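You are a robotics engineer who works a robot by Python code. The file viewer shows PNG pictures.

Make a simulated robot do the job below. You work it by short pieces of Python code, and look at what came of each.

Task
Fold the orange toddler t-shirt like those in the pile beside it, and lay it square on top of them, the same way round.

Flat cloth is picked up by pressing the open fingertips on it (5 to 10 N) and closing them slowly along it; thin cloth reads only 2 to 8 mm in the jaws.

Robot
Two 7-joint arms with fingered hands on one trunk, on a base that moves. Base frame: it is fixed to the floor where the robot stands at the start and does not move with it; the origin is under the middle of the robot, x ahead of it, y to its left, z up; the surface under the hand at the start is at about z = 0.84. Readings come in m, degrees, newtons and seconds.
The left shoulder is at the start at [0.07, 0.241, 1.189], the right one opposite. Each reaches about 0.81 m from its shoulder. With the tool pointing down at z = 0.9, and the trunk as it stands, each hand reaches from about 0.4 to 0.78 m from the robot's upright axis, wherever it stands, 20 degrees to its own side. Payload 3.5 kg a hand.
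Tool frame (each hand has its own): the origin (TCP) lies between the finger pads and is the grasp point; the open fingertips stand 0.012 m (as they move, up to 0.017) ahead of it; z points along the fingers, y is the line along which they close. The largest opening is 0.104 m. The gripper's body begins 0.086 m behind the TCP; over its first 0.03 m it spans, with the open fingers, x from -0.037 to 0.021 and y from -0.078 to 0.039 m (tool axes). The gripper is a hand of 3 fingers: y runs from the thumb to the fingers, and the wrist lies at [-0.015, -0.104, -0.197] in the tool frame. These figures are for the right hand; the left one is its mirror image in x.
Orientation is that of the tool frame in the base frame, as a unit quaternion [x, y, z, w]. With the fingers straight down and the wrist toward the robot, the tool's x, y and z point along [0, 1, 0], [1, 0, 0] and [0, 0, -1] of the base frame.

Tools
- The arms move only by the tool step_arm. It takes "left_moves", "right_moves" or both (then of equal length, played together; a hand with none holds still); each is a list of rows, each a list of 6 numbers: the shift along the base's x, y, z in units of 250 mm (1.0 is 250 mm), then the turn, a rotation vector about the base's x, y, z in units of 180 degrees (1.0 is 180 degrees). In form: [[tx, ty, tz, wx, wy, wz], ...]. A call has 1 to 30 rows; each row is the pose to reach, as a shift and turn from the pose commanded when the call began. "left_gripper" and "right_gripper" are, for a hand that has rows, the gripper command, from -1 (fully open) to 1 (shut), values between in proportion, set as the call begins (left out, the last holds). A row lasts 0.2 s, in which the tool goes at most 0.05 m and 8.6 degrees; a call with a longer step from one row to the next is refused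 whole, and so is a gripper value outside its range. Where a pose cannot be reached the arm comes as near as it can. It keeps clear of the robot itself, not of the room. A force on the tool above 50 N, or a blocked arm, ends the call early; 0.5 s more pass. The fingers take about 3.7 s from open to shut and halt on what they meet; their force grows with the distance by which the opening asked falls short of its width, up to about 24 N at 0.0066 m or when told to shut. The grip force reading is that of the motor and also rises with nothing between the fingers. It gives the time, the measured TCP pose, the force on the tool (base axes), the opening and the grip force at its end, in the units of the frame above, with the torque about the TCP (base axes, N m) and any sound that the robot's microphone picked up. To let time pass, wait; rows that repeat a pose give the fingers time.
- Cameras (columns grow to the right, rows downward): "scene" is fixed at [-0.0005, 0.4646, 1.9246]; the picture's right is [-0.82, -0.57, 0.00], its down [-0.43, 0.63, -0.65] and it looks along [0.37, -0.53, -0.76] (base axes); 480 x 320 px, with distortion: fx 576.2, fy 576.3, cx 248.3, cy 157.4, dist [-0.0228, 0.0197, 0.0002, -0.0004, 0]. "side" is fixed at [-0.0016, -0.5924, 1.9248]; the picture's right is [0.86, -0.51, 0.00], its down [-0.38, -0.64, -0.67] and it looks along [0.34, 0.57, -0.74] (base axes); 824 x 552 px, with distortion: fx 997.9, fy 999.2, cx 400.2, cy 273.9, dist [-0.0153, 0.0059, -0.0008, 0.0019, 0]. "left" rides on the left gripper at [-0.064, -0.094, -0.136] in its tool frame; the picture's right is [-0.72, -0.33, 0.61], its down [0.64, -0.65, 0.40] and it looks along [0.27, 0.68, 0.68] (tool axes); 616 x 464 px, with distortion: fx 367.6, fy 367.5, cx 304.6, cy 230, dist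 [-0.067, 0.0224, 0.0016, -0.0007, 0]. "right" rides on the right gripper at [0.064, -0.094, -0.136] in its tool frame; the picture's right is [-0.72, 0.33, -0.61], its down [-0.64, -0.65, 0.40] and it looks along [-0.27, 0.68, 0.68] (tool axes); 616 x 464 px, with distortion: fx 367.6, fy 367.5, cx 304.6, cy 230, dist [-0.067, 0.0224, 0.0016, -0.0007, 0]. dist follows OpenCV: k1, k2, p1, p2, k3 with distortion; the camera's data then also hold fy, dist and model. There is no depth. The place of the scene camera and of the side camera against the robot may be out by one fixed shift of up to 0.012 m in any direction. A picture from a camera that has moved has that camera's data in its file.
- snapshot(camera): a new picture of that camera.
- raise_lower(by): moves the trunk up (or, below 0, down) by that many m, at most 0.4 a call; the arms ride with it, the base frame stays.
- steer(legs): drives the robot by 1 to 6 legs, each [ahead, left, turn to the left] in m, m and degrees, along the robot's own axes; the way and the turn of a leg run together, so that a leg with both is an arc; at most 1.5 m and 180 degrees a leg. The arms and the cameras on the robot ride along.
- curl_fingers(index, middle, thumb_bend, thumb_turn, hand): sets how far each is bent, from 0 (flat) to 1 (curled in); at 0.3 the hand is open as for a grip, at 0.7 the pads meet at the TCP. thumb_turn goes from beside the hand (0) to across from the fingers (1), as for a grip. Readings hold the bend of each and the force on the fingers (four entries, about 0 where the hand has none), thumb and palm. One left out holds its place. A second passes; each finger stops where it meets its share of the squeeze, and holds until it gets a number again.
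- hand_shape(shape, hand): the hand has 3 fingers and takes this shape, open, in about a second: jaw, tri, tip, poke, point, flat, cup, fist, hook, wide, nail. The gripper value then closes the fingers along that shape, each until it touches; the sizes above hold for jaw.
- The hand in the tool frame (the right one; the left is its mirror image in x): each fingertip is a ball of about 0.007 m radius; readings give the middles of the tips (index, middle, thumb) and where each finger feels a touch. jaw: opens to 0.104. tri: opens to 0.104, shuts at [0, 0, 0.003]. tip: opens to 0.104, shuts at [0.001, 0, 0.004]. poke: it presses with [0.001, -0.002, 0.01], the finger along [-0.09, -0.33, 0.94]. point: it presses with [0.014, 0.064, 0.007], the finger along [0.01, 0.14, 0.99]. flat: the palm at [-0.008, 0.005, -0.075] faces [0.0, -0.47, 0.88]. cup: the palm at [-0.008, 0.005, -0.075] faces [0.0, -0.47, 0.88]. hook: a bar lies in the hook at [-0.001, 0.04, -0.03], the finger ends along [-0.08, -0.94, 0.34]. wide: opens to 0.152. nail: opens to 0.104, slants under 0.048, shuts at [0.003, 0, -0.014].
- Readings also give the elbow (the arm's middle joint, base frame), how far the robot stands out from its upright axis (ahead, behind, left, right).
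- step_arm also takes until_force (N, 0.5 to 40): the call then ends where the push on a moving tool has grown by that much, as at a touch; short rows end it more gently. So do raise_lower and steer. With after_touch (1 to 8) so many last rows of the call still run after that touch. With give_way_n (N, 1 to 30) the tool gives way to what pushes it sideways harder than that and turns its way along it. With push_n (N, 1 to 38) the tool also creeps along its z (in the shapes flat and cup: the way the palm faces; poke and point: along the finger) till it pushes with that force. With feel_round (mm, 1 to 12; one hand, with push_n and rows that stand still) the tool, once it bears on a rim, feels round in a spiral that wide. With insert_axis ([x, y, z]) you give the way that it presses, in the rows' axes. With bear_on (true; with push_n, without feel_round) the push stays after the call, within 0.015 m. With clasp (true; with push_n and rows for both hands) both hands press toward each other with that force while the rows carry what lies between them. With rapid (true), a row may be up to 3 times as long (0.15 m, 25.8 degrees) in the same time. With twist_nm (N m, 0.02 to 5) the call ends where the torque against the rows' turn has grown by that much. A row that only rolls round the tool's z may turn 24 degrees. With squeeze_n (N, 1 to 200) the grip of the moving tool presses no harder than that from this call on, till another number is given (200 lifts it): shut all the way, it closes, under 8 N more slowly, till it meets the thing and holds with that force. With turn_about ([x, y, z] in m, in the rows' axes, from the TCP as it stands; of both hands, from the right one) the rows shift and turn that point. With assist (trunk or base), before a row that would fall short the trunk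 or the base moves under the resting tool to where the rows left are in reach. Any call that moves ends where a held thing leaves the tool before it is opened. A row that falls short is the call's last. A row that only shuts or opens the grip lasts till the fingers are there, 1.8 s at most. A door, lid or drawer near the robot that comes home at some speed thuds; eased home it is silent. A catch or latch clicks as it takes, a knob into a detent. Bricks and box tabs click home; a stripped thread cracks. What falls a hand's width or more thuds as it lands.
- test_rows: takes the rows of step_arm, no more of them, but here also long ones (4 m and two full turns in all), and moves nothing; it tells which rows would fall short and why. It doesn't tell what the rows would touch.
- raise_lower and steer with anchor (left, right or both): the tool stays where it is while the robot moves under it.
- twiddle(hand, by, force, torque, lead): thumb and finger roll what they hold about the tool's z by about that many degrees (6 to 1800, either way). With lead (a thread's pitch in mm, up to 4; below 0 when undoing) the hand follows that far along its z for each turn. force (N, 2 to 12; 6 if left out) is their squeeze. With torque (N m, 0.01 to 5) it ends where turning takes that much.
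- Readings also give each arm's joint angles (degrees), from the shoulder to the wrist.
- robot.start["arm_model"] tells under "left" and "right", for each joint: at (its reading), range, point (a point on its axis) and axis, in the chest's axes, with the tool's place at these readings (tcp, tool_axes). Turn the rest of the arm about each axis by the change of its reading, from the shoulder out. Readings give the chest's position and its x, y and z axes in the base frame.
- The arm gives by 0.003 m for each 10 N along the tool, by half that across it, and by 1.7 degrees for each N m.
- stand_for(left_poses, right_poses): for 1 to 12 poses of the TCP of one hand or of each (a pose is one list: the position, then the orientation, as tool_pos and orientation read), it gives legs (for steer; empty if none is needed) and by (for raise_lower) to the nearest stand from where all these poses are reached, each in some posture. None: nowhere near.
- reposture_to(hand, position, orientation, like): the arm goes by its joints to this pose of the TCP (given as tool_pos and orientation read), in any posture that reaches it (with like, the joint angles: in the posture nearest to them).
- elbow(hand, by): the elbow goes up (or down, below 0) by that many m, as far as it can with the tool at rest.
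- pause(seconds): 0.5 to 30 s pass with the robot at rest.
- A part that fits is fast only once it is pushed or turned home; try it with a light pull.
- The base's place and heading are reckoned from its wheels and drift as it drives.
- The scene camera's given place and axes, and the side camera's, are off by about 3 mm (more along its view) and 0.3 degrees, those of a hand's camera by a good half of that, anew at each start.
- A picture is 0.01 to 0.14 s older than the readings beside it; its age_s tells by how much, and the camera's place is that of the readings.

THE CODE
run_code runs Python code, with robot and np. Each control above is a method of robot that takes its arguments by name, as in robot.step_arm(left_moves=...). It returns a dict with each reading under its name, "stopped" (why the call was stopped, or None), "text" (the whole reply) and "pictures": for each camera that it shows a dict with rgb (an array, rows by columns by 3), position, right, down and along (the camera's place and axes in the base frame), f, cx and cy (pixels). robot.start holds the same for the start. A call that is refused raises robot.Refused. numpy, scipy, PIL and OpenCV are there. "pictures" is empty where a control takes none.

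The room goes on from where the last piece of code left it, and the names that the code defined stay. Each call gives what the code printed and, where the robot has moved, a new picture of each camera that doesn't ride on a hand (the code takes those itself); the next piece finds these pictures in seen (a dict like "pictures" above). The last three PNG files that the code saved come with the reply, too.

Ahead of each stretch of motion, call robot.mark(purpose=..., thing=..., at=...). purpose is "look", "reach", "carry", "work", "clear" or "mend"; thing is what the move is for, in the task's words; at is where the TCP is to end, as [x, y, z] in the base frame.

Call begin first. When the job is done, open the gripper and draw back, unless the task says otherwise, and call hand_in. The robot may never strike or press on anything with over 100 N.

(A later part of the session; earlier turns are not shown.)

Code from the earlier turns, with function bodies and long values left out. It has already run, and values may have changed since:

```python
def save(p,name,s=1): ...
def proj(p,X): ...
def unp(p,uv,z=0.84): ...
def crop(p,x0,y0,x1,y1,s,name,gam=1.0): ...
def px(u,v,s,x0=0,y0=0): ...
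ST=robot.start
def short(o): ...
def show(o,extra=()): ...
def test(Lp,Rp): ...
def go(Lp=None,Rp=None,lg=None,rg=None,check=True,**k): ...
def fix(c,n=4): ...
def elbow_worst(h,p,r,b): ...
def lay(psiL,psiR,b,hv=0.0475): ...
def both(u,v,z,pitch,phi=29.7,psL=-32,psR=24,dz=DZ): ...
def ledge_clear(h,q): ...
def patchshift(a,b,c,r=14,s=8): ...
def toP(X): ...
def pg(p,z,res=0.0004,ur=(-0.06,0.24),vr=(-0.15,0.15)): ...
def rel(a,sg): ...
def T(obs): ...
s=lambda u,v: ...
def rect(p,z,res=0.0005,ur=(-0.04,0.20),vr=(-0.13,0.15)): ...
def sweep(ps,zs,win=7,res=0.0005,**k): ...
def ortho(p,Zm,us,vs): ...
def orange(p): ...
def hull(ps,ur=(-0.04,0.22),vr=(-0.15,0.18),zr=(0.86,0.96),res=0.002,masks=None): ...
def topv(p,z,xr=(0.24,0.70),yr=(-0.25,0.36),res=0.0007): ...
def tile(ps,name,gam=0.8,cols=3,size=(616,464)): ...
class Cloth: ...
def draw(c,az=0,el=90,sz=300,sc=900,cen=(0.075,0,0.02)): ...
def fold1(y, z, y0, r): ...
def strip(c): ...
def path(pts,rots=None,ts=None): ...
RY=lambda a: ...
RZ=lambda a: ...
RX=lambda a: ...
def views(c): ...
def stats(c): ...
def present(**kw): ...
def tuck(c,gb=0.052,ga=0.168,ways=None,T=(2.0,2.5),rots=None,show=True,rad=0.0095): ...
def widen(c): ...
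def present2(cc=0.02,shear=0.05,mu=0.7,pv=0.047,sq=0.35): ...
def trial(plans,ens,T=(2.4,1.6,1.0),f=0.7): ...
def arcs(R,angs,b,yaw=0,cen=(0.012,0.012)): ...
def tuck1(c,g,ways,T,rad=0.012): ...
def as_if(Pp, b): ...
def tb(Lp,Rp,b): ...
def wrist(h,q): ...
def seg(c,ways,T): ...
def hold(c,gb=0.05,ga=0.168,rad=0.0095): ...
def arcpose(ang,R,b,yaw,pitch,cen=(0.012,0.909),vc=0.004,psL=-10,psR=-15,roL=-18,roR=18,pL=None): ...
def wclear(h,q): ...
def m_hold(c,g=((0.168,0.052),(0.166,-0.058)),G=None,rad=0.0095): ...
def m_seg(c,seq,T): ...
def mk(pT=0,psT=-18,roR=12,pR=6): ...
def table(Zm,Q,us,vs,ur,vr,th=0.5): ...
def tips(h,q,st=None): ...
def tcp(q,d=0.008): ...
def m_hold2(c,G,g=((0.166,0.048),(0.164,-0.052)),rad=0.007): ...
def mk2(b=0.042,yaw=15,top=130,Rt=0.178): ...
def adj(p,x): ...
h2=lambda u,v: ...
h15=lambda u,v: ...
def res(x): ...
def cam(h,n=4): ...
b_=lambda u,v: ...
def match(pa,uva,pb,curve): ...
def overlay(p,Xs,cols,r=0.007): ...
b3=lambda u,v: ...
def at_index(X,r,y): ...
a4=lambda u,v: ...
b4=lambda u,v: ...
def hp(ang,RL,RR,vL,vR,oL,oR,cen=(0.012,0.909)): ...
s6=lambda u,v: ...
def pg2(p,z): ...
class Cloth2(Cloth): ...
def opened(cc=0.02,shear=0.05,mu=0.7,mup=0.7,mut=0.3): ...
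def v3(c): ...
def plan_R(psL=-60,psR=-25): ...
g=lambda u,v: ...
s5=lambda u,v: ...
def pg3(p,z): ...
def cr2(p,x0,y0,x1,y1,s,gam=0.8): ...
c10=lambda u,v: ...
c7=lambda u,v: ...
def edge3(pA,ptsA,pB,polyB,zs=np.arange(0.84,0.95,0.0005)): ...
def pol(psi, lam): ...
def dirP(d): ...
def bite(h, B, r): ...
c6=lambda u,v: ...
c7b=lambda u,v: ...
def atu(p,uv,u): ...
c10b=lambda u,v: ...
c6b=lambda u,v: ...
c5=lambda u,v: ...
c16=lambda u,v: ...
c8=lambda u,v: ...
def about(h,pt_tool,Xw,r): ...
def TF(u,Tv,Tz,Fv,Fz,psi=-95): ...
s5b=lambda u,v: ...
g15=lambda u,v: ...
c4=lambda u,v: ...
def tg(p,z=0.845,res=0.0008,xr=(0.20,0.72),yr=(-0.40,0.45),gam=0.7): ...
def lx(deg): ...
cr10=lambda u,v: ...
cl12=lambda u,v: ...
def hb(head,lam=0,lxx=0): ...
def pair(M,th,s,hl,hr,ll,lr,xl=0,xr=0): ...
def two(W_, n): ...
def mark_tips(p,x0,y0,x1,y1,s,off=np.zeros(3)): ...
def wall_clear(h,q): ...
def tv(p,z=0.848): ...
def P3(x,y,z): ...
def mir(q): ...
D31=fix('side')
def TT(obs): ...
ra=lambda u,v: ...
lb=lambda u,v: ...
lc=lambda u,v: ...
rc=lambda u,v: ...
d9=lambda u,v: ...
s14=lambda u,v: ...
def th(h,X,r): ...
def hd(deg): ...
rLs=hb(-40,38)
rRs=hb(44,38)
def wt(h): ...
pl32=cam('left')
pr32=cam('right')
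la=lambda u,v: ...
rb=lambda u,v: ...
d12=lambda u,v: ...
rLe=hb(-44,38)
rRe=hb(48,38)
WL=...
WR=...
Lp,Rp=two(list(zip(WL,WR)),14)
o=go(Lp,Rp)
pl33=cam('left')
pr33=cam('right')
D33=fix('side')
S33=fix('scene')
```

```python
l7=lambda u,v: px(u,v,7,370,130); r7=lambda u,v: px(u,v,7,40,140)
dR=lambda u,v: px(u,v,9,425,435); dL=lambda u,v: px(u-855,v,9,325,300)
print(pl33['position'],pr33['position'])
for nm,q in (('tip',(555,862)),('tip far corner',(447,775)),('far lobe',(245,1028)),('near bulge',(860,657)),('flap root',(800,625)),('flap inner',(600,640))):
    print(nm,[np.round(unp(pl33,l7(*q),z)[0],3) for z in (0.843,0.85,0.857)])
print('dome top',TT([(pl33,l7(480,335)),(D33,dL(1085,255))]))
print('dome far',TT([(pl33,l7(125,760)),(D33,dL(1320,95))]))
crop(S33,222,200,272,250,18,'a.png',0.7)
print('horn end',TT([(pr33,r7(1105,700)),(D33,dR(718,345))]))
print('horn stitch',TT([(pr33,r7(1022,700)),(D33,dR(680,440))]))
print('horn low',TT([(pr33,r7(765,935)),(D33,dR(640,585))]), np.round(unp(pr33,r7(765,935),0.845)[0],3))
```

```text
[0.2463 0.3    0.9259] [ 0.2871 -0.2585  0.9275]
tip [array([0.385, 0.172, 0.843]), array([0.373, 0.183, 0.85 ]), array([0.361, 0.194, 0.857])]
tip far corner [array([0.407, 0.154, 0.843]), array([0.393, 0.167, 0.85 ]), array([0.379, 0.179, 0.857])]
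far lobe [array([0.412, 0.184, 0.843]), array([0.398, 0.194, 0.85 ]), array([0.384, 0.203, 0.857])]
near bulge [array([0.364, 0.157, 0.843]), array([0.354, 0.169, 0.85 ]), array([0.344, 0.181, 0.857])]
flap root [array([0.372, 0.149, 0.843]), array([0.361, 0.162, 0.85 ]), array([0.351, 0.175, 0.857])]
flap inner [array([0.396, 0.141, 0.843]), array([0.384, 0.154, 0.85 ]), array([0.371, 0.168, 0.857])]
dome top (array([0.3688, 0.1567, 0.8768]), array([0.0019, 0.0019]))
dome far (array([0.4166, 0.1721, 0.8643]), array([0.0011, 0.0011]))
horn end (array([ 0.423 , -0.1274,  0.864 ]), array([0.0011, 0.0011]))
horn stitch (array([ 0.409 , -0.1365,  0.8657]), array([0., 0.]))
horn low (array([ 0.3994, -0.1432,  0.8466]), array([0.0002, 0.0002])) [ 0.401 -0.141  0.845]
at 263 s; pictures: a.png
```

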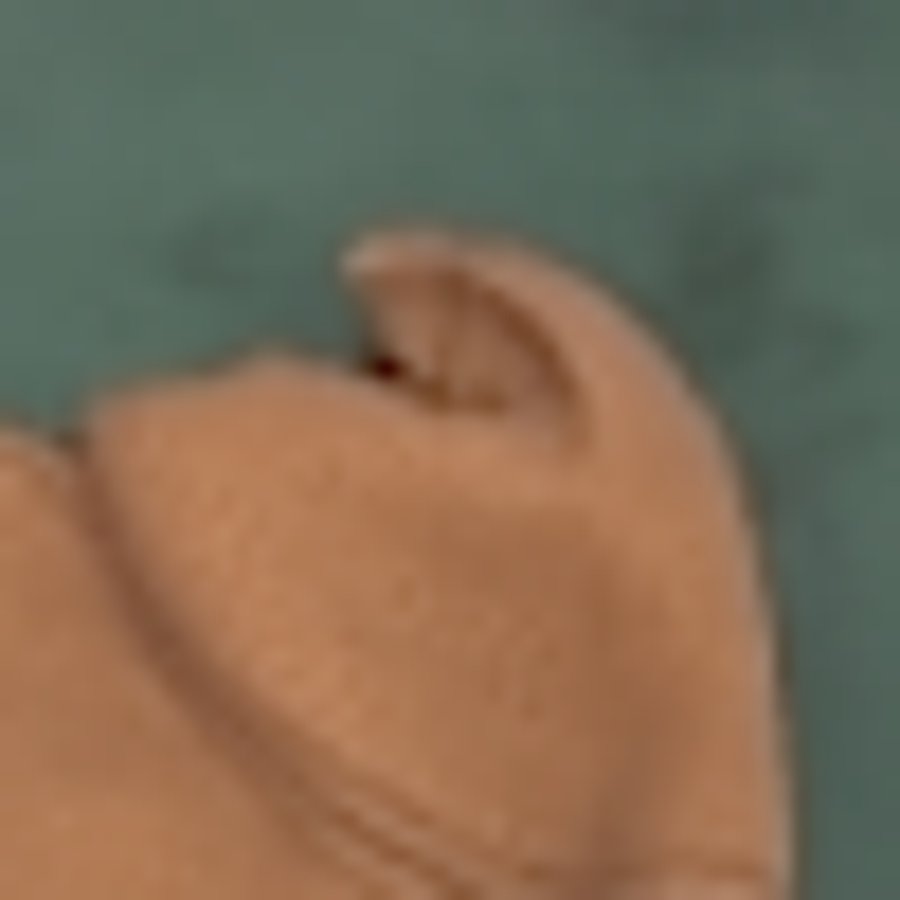

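```python
import inspect
D=fix('side'); S=fix('scene'); pl=cam('left'); pr=cam('right')
save(np.hstack([tv(D),tv(S)])[:, :1900],'a.png')
save(np.hstack([cr2(pl,0,0,616,464,1),cr2(pr,0,0,616,464,1)]),'b.png',1.5)
save(D,'c.png',2)
show(ST); print(wt('left'),wt('right'))
```

```text
t 262.9 stopped None
left [0.4069, 0.2361, 0.878] F [0.2, -0.1, -1.5] open 0.0585 gf 0.1 ff [0.0, 0.0, 0.0, 0.0, 0.1, 0.0] tips [[-0.0073, 0.0371, 0.0037], [0.0102, 0.037, 0.0047], [-0.0009, -0.0381, 0.0038]]
right [0.4433, -0.1845, 0.8787] F [0.4, 0.2, -0.3] open 0.059 gf 0.0 ff [0.0, 0.0, 0.0, 0.0, 0.0, 0.1] tips [[0.0053, 0.0369, 0.0036], [-0.0115, 0.037, 0.0039], [0.0004, -0.0382, 0.0029]]
[array([0.4244, 0.2088, 0.8978]), array([0.437, 0.221, 0.897]), array([0.3864, 0.2548, 0.8516])] [array([ 0.4604, -0.1578,  0.8986]), array([ 0.473 , -0.1688,  0.8984]), array([ 0.424 , -0.2052,  0.8529])]
at 263 s; pictures: a.png, b.png, c.png
```

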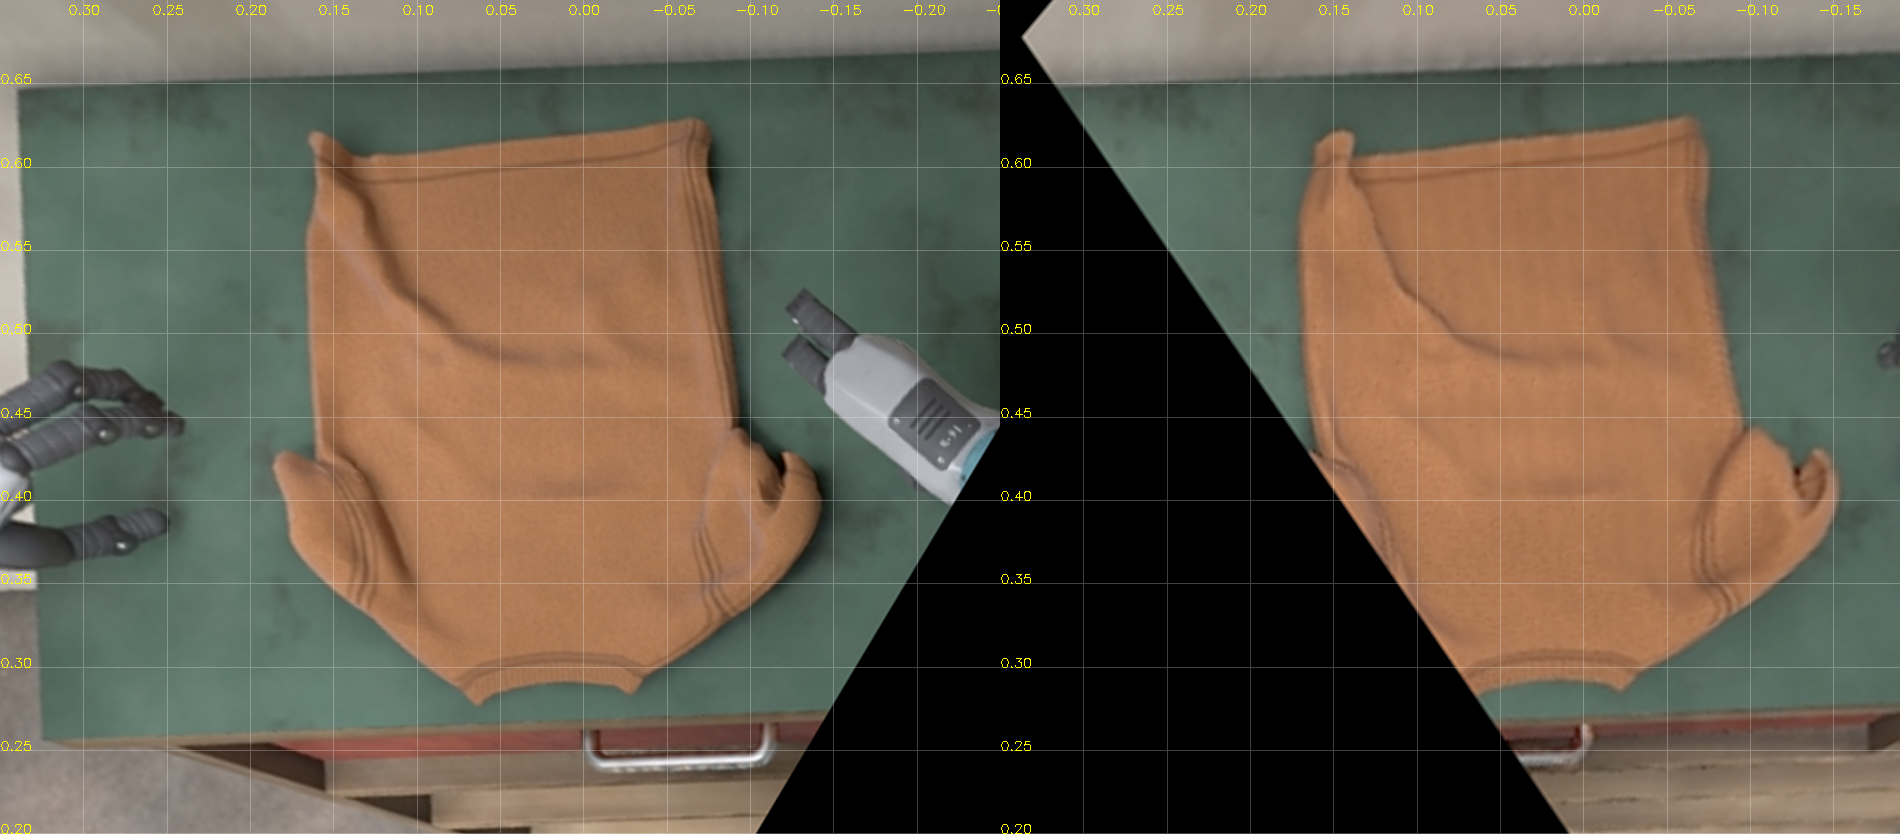

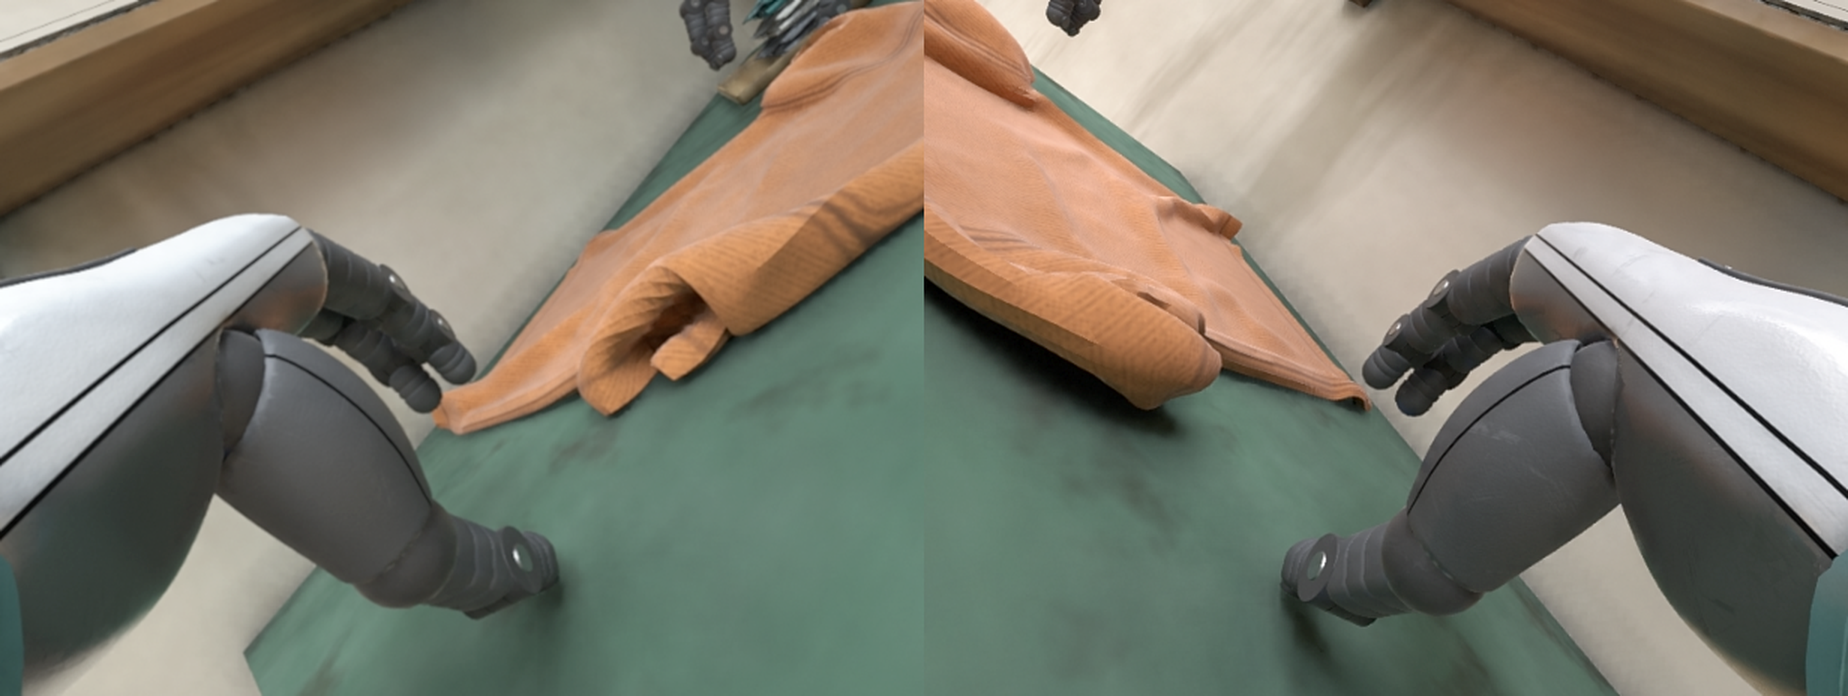

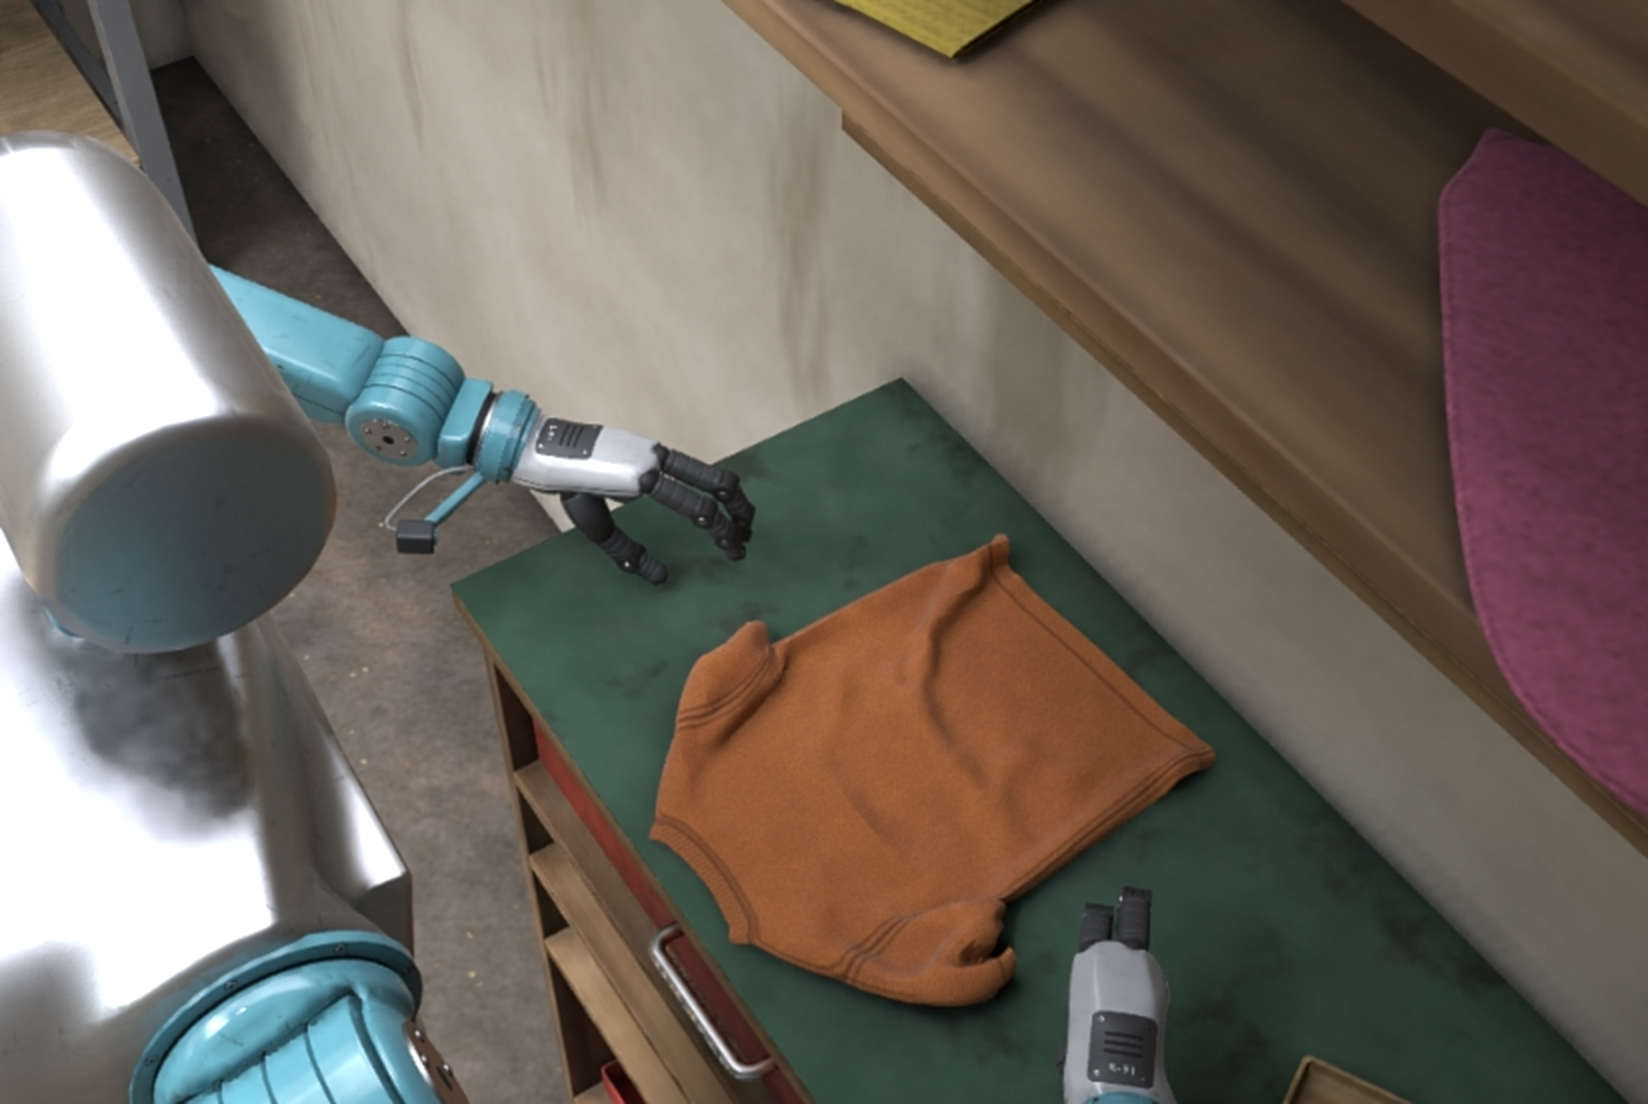

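```python
crop(pl,360,130,580,300,7,'a.png',0.7)
crop(pr,0,130,240,300,7,'b.png',0.7)
save(np.hstack([cr2(D,320,290,420,380,9),cr2(D,420,430,520,520,9)]),'c.png')
```

```text
at 263 s; pictures: a.png, b.png, c.png
```

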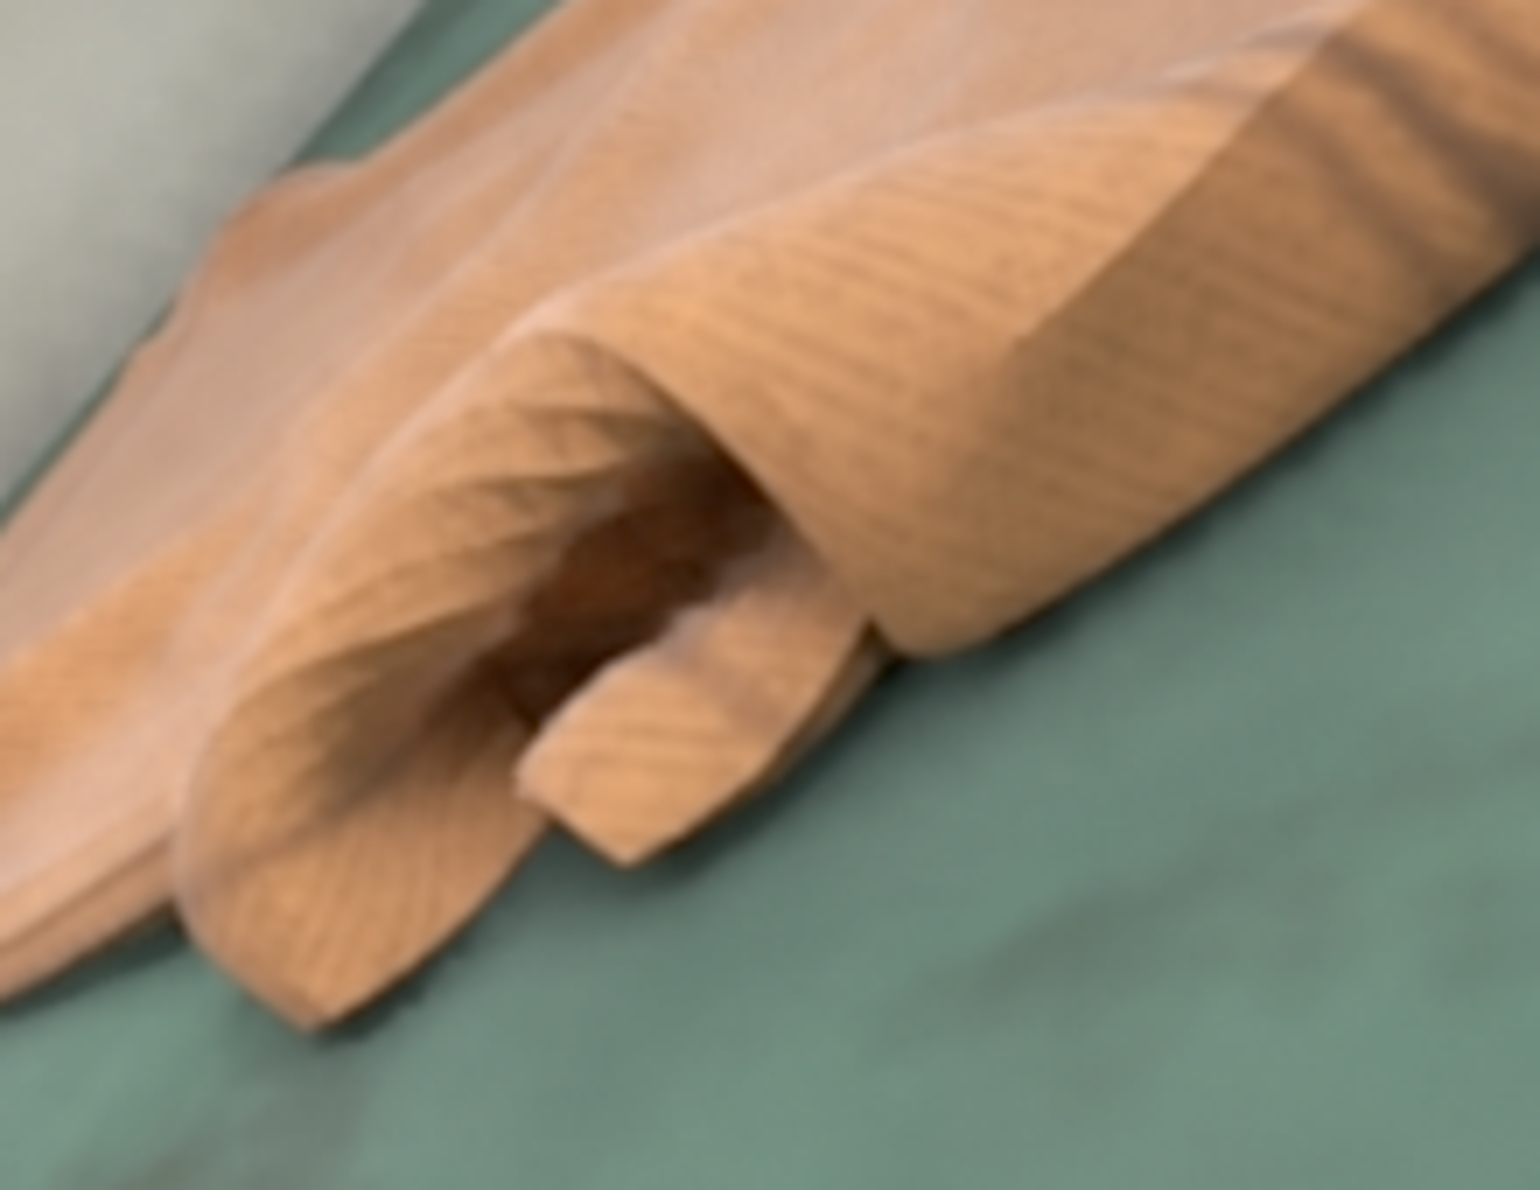

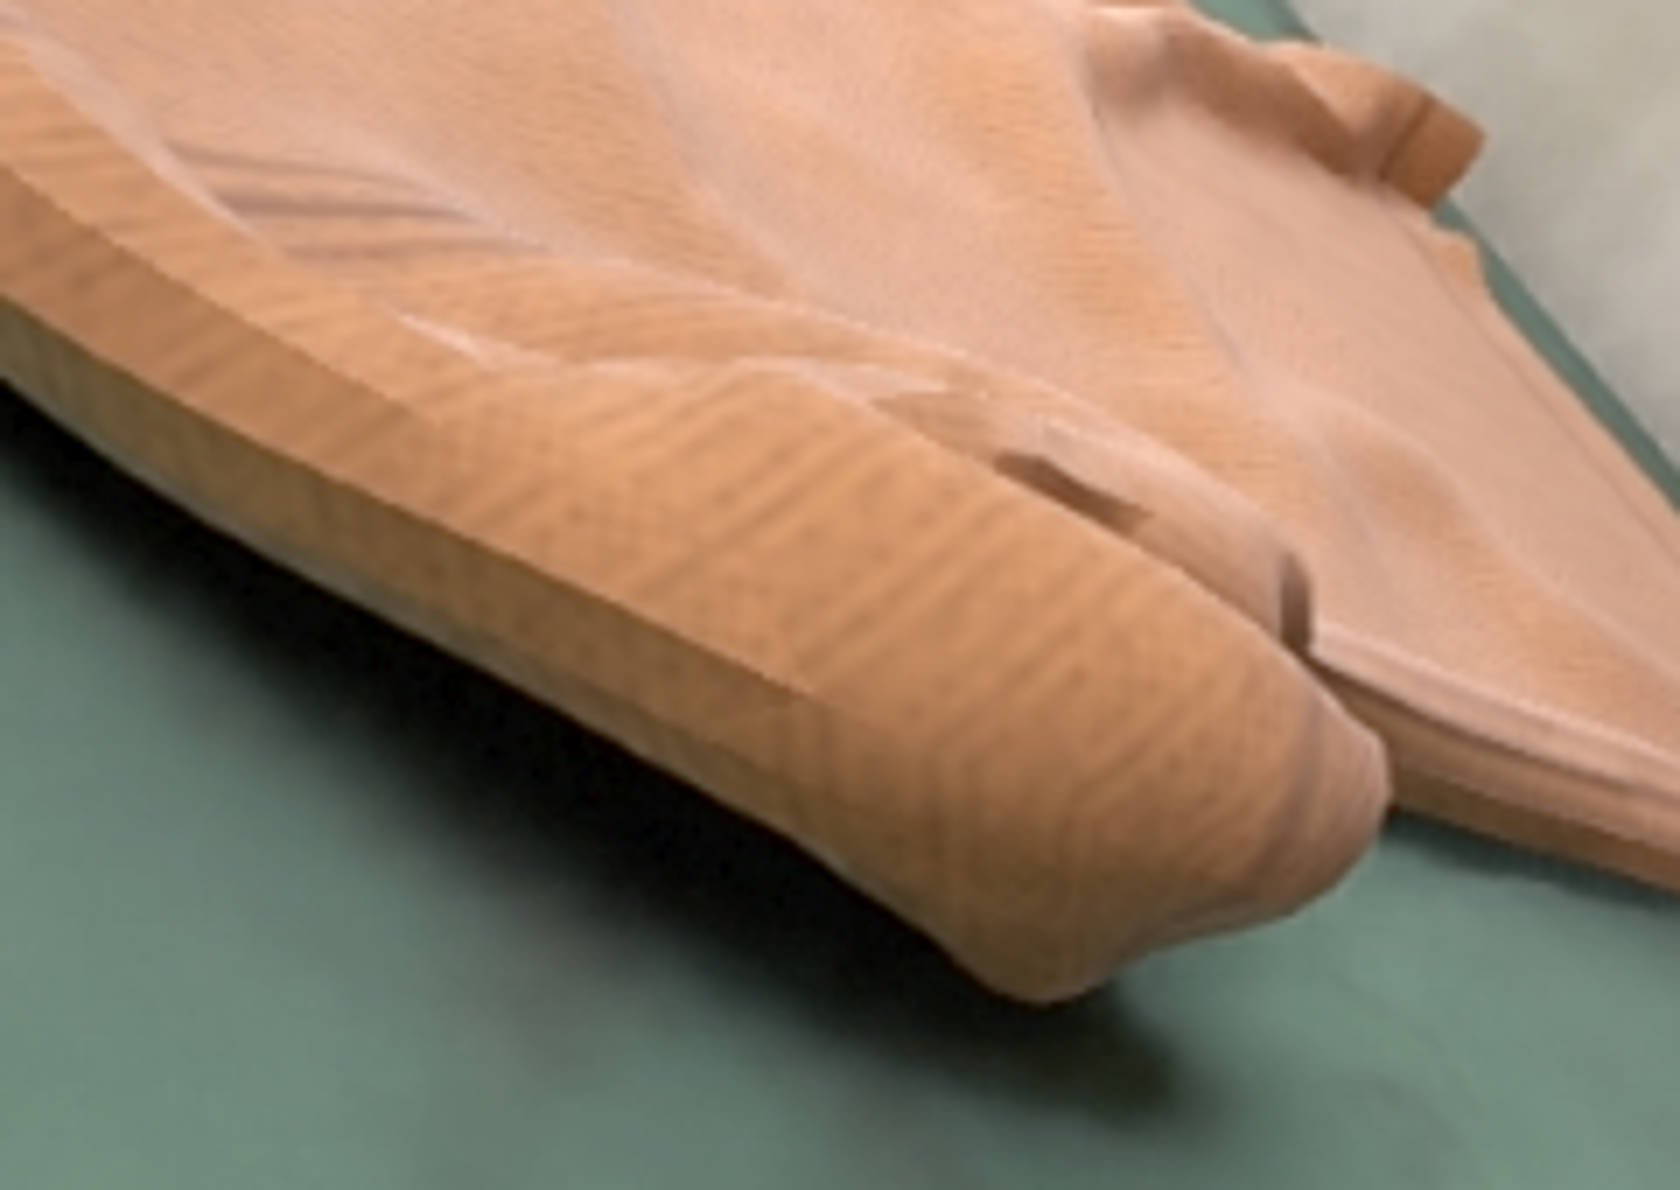

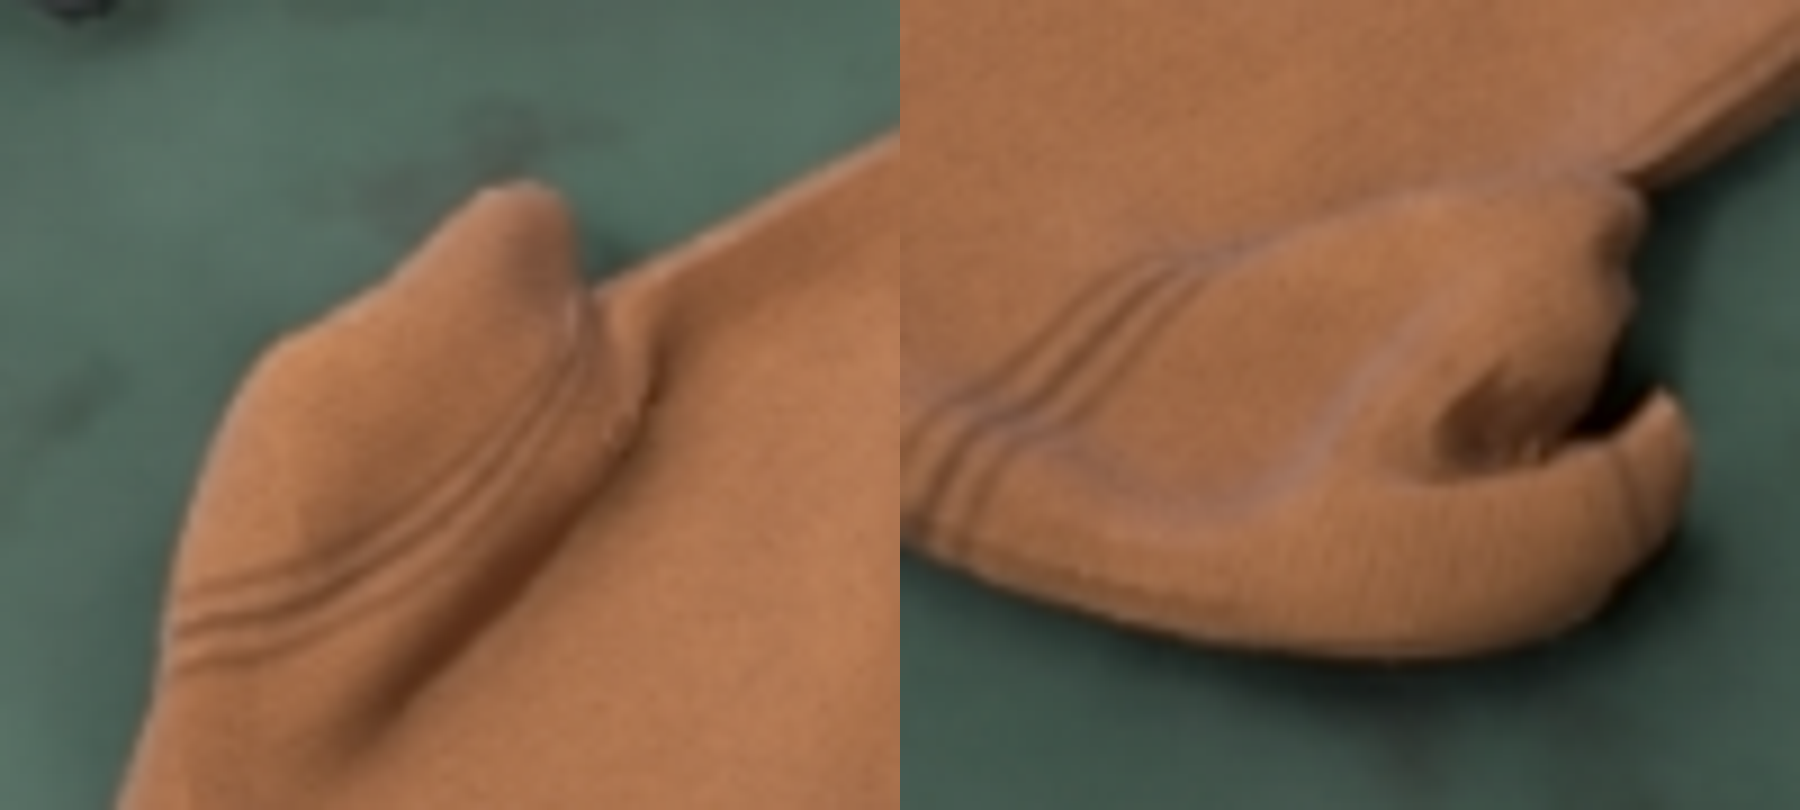

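```python
for nm,(u,v) in dict(tip=(625,865),left=(520,780),mid=(660,740),stitch=(700,670),root=(780,570),right=(870,620),r2=(770,780),bulge=(920,655),lobe=(315,1030)).items():
    q=px(u,v,7,360,130)
    print(nm,[np.round(unp(pl,[q],z)[0],4) for z in (0.845,0.850,0.855)])
save(np.hstack([cr2(D,420,430,520,520,9),cr2(S,150,60,250,150,9)]),'c.png')
print(proj(S,[[0.40,-0.122,0.86]]),proj(D,[[0.40,-0.122,0.86]]))
```

```text
tip [array([0.3812, 0.1755, 0.845 ]), array([0.3728, 0.1832, 0.85  ]), array([0.3645, 0.1909, 0.855 ])]
left [array([0.4017, 0.159 , 0.845 ]), array([0.3921, 0.1677, 0.85  ]), array([0.3825, 0.1764, 0.855 ])]
mid [array([0.386 , 0.1597, 0.845 ]), array([0.3774, 0.1684, 0.85  ]), array([0.3687, 0.1771, 0.855 ])]
stitch [array([0.3863, 0.1511, 0.845 ]), array([0.3776, 0.1603, 0.85  ]), array([0.369 , 0.1695, 0.855 ])]
root [array([0.3836, 0.1396, 0.845 ]), array([0.3751, 0.1495, 0.85  ]), array([0.3666, 0.1594, 0.855 ])]
right [array([0.3693, 0.1524, 0.845 ]), array([0.3617, 0.1615, 0.85  ]), array([0.3541, 0.1706, 0.855 ])]
r2 [array([0.3705, 0.1698, 0.845 ]), array([0.3628, 0.1778, 0.85  ]), array([0.3551, 0.1859, 0.855 ])]
bulge [array([0.362 , 0.1595, 0.845 ]), array([0.3549, 0.1682, 0.85  ]), array([0.3477, 0.1769, 0.855 ])]
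lobe [array([0.408 , 0.1869, 0.845 ]), array([0.398 , 0.1939, 0.85  ]), array([0.388 , 0.2009, 0.855 ])]
[[247.7194 222.4374]] [[486.7187 480.118 ]]
at 263 s; pictures: c.png
```

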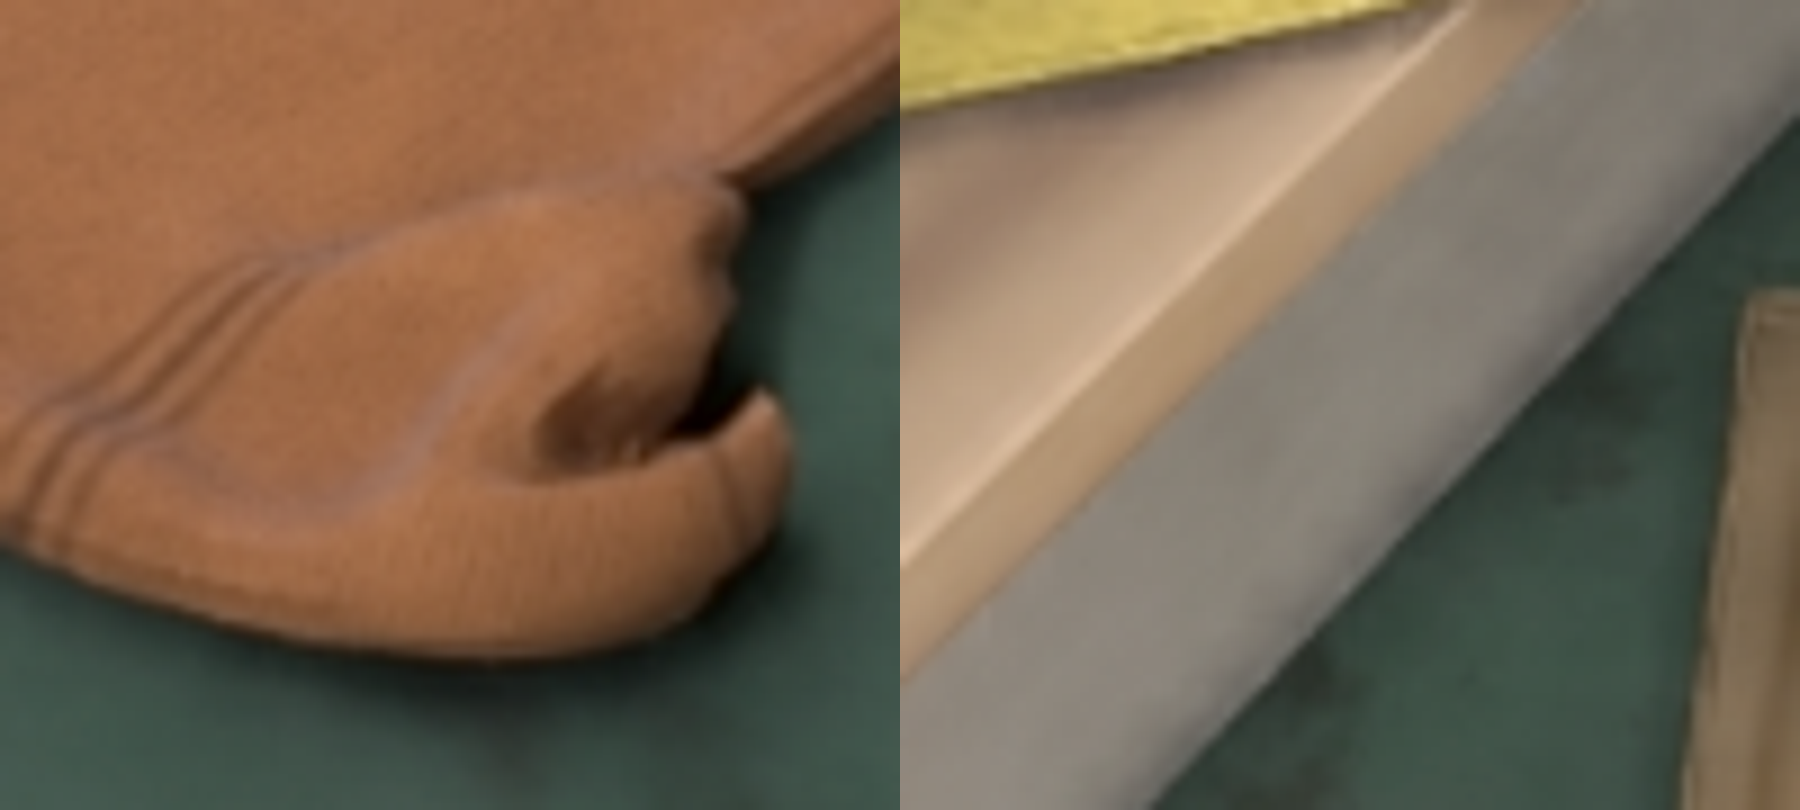

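```python
save(np.hstack([cr2(D,440,440,520,510,11),cr2(S,215,190,285,260,11)]),'c.png')
def axes_pts(h,q):
    return [np.round(q[0]+q[1].apply(t),4) for t in ST[h+'_fingertips']]
rl=hb(-72,30); rr=hb(78,32)
qL=th('left',(0.381,0.167,0.858),rl); qR=th('right',(0.385,-0.065,0.860),rr)
print(axes_pts('left',qL),axes_pts('right',qR), wrist('left',*qL) if True else '')
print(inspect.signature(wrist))
```

```text
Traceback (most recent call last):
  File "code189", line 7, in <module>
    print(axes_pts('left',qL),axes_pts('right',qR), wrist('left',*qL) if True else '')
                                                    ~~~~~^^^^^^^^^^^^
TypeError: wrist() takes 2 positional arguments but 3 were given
at 263 s; pictures: c.png
```

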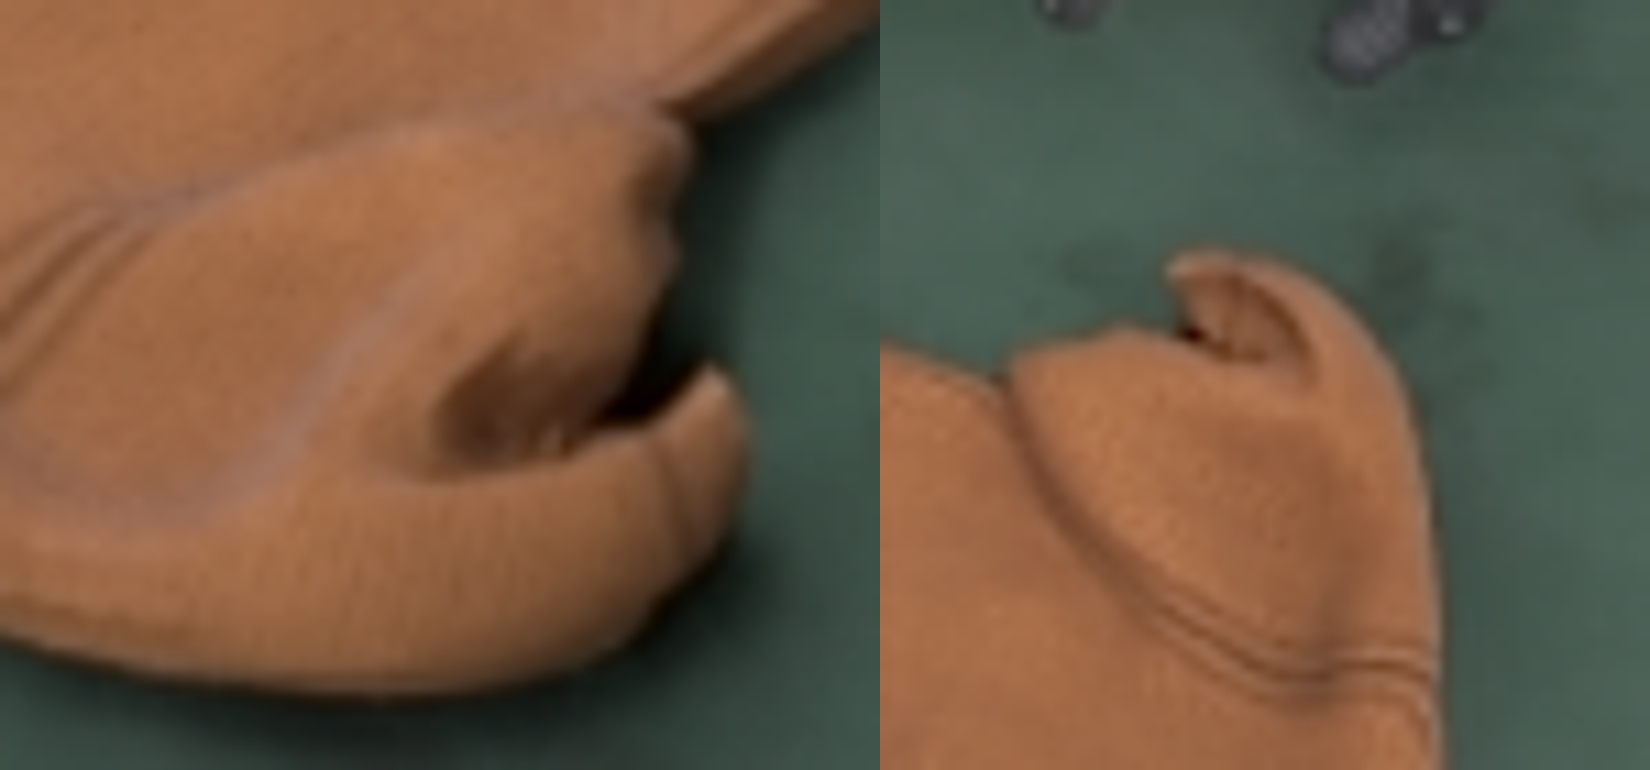

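```python
TW=np.array([0,-0.06,0.002])
def thw(X,r): return (np.array(X,float)-r.apply(TW),r)
rl=hb(-74,35); rr=hb(12,9)
L1=th('left',(0.380,0.205,0.860),hb(-66,36)); L2=th('left',(0.380,0.172,0.860),rl)
R1=thw((0.405,-0.175,0.892),hb(30,22)); R2=thw((0.406,-0.122,0.884),rr)
Lp,Rp=two([(L1,R1),(L2,R2)],10)
print(short(test(Lp,Rp)))
print([np.round(p+r.apply(TW),3) for p,r in Rp])
print(wrist(*R2),wclear(*R2) if True else 0)
```

```text
['l:ok', 'r:ok']
[array([ 0.411, -0.213,  0.849]), array([ 0.409, -0.206,  0.86 ]), array([ 0.408, -0.198,  0.872]), array([ 0.406, -0.188,  0.883]), array([ 0.405, -0.177,  0.891]), array([ 0.404, -0.165,  0.894]), array([ 0.404, -0.152,  0.893]), array([ 0.405, -0.141,  0.891]), array([ 0.405, -0.13 ,  0.887]), array([ 0.406, -0.122,  0.884])]
Traceback (most recent call last):
  File "code190", line 10, in <module>
    print(wrist(*R2),wclear(*R2) if True else 0)
          ~~~~~^^^^^
  File "code73", line 7, in wrist
    def wrist(h,q): return q[0]+q[1].apply([0.015*(1 if h=='left' else -1),-0.104,-0.197])
                           ~^^^
TypeError: Single rotation is not subscriptable.
at 263 s; pictures: scene, side
```

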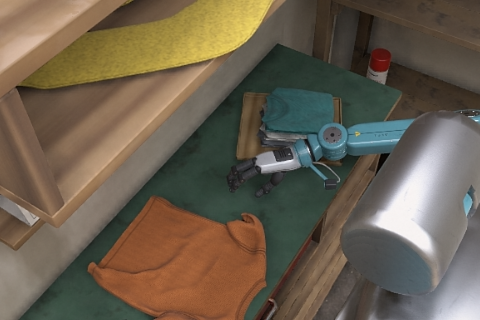

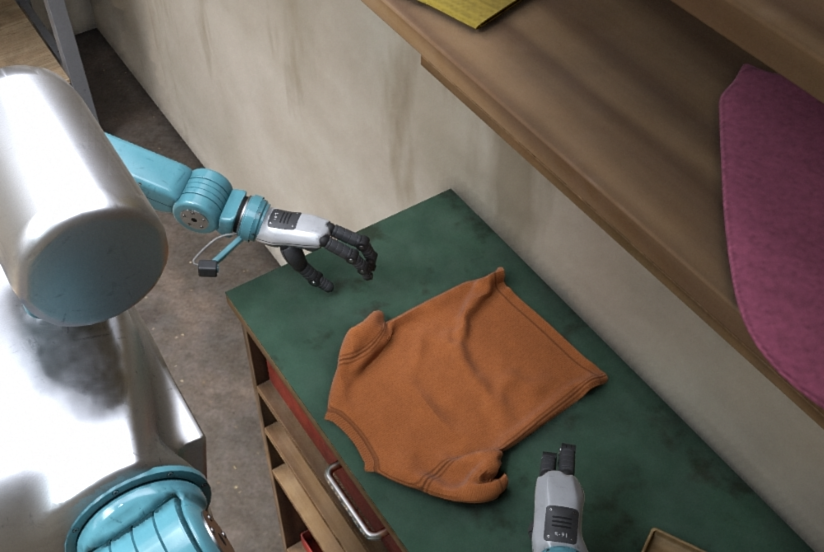

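```python
robot.mark(purpose='mend',thing='sleeves of the orange t-shirt',at=[float(x) for x in L2[0]])
o=go(Lp,Rp,rg=-1); show(o); print(wt('left'),wt('right'))
pl34=cam('left'); pr34=cam('right'); D34=fix('side'); S34=fix('scene')
save(np.hstack([cr2(pl34,0,0,616,464,1),cr2(pr34,0,0,616,464,1)]),'b.png',1.5)
save(np.hstack([cr2(D34,300,270,420,380,7),cr2(S34,200,170,320,280,7)]),'c.png')
```

```text
t 265.8 stopped None
left [0.3884, 0.1439, 0.8855] F [-1.4, -0.1, -1.8] open 0.0585 gf 0.1 ff [0.0, 0.0, 0.0, 0.0, 0.0, 0.0] tips [[-0.0073, 0.0371, 0.0037], [0.0102, 0.037, 0.0047], [-0.0009, -0.0381, 0.0038]]
right [0.4634, -0.1108, 0.8953] F [0.1, 0.4, -0.5] open 0.098 gf 0.0 ff [0.1, 0.0, 0.0, 0.1, 0.1, 0.1] tips [[0.006, 0.0571, 0.0027], [-0.011, 0.0588, 0.0042], [-0.0008, -0.059, 0.0017]]
[array([0.3903, 0.1106, 0.9038]), array([0.4072, 0.115 , 0.9029]), array([0.3796, 0.1716, 0.8605])] [array([ 0.5178, -0.0933,  0.9014]), array([ 0.5232, -0.1096,  0.9001]), array([ 0.4067, -0.1234,  0.8846])]
at 266 s; pictures: scene, side, b.png, c.png
```

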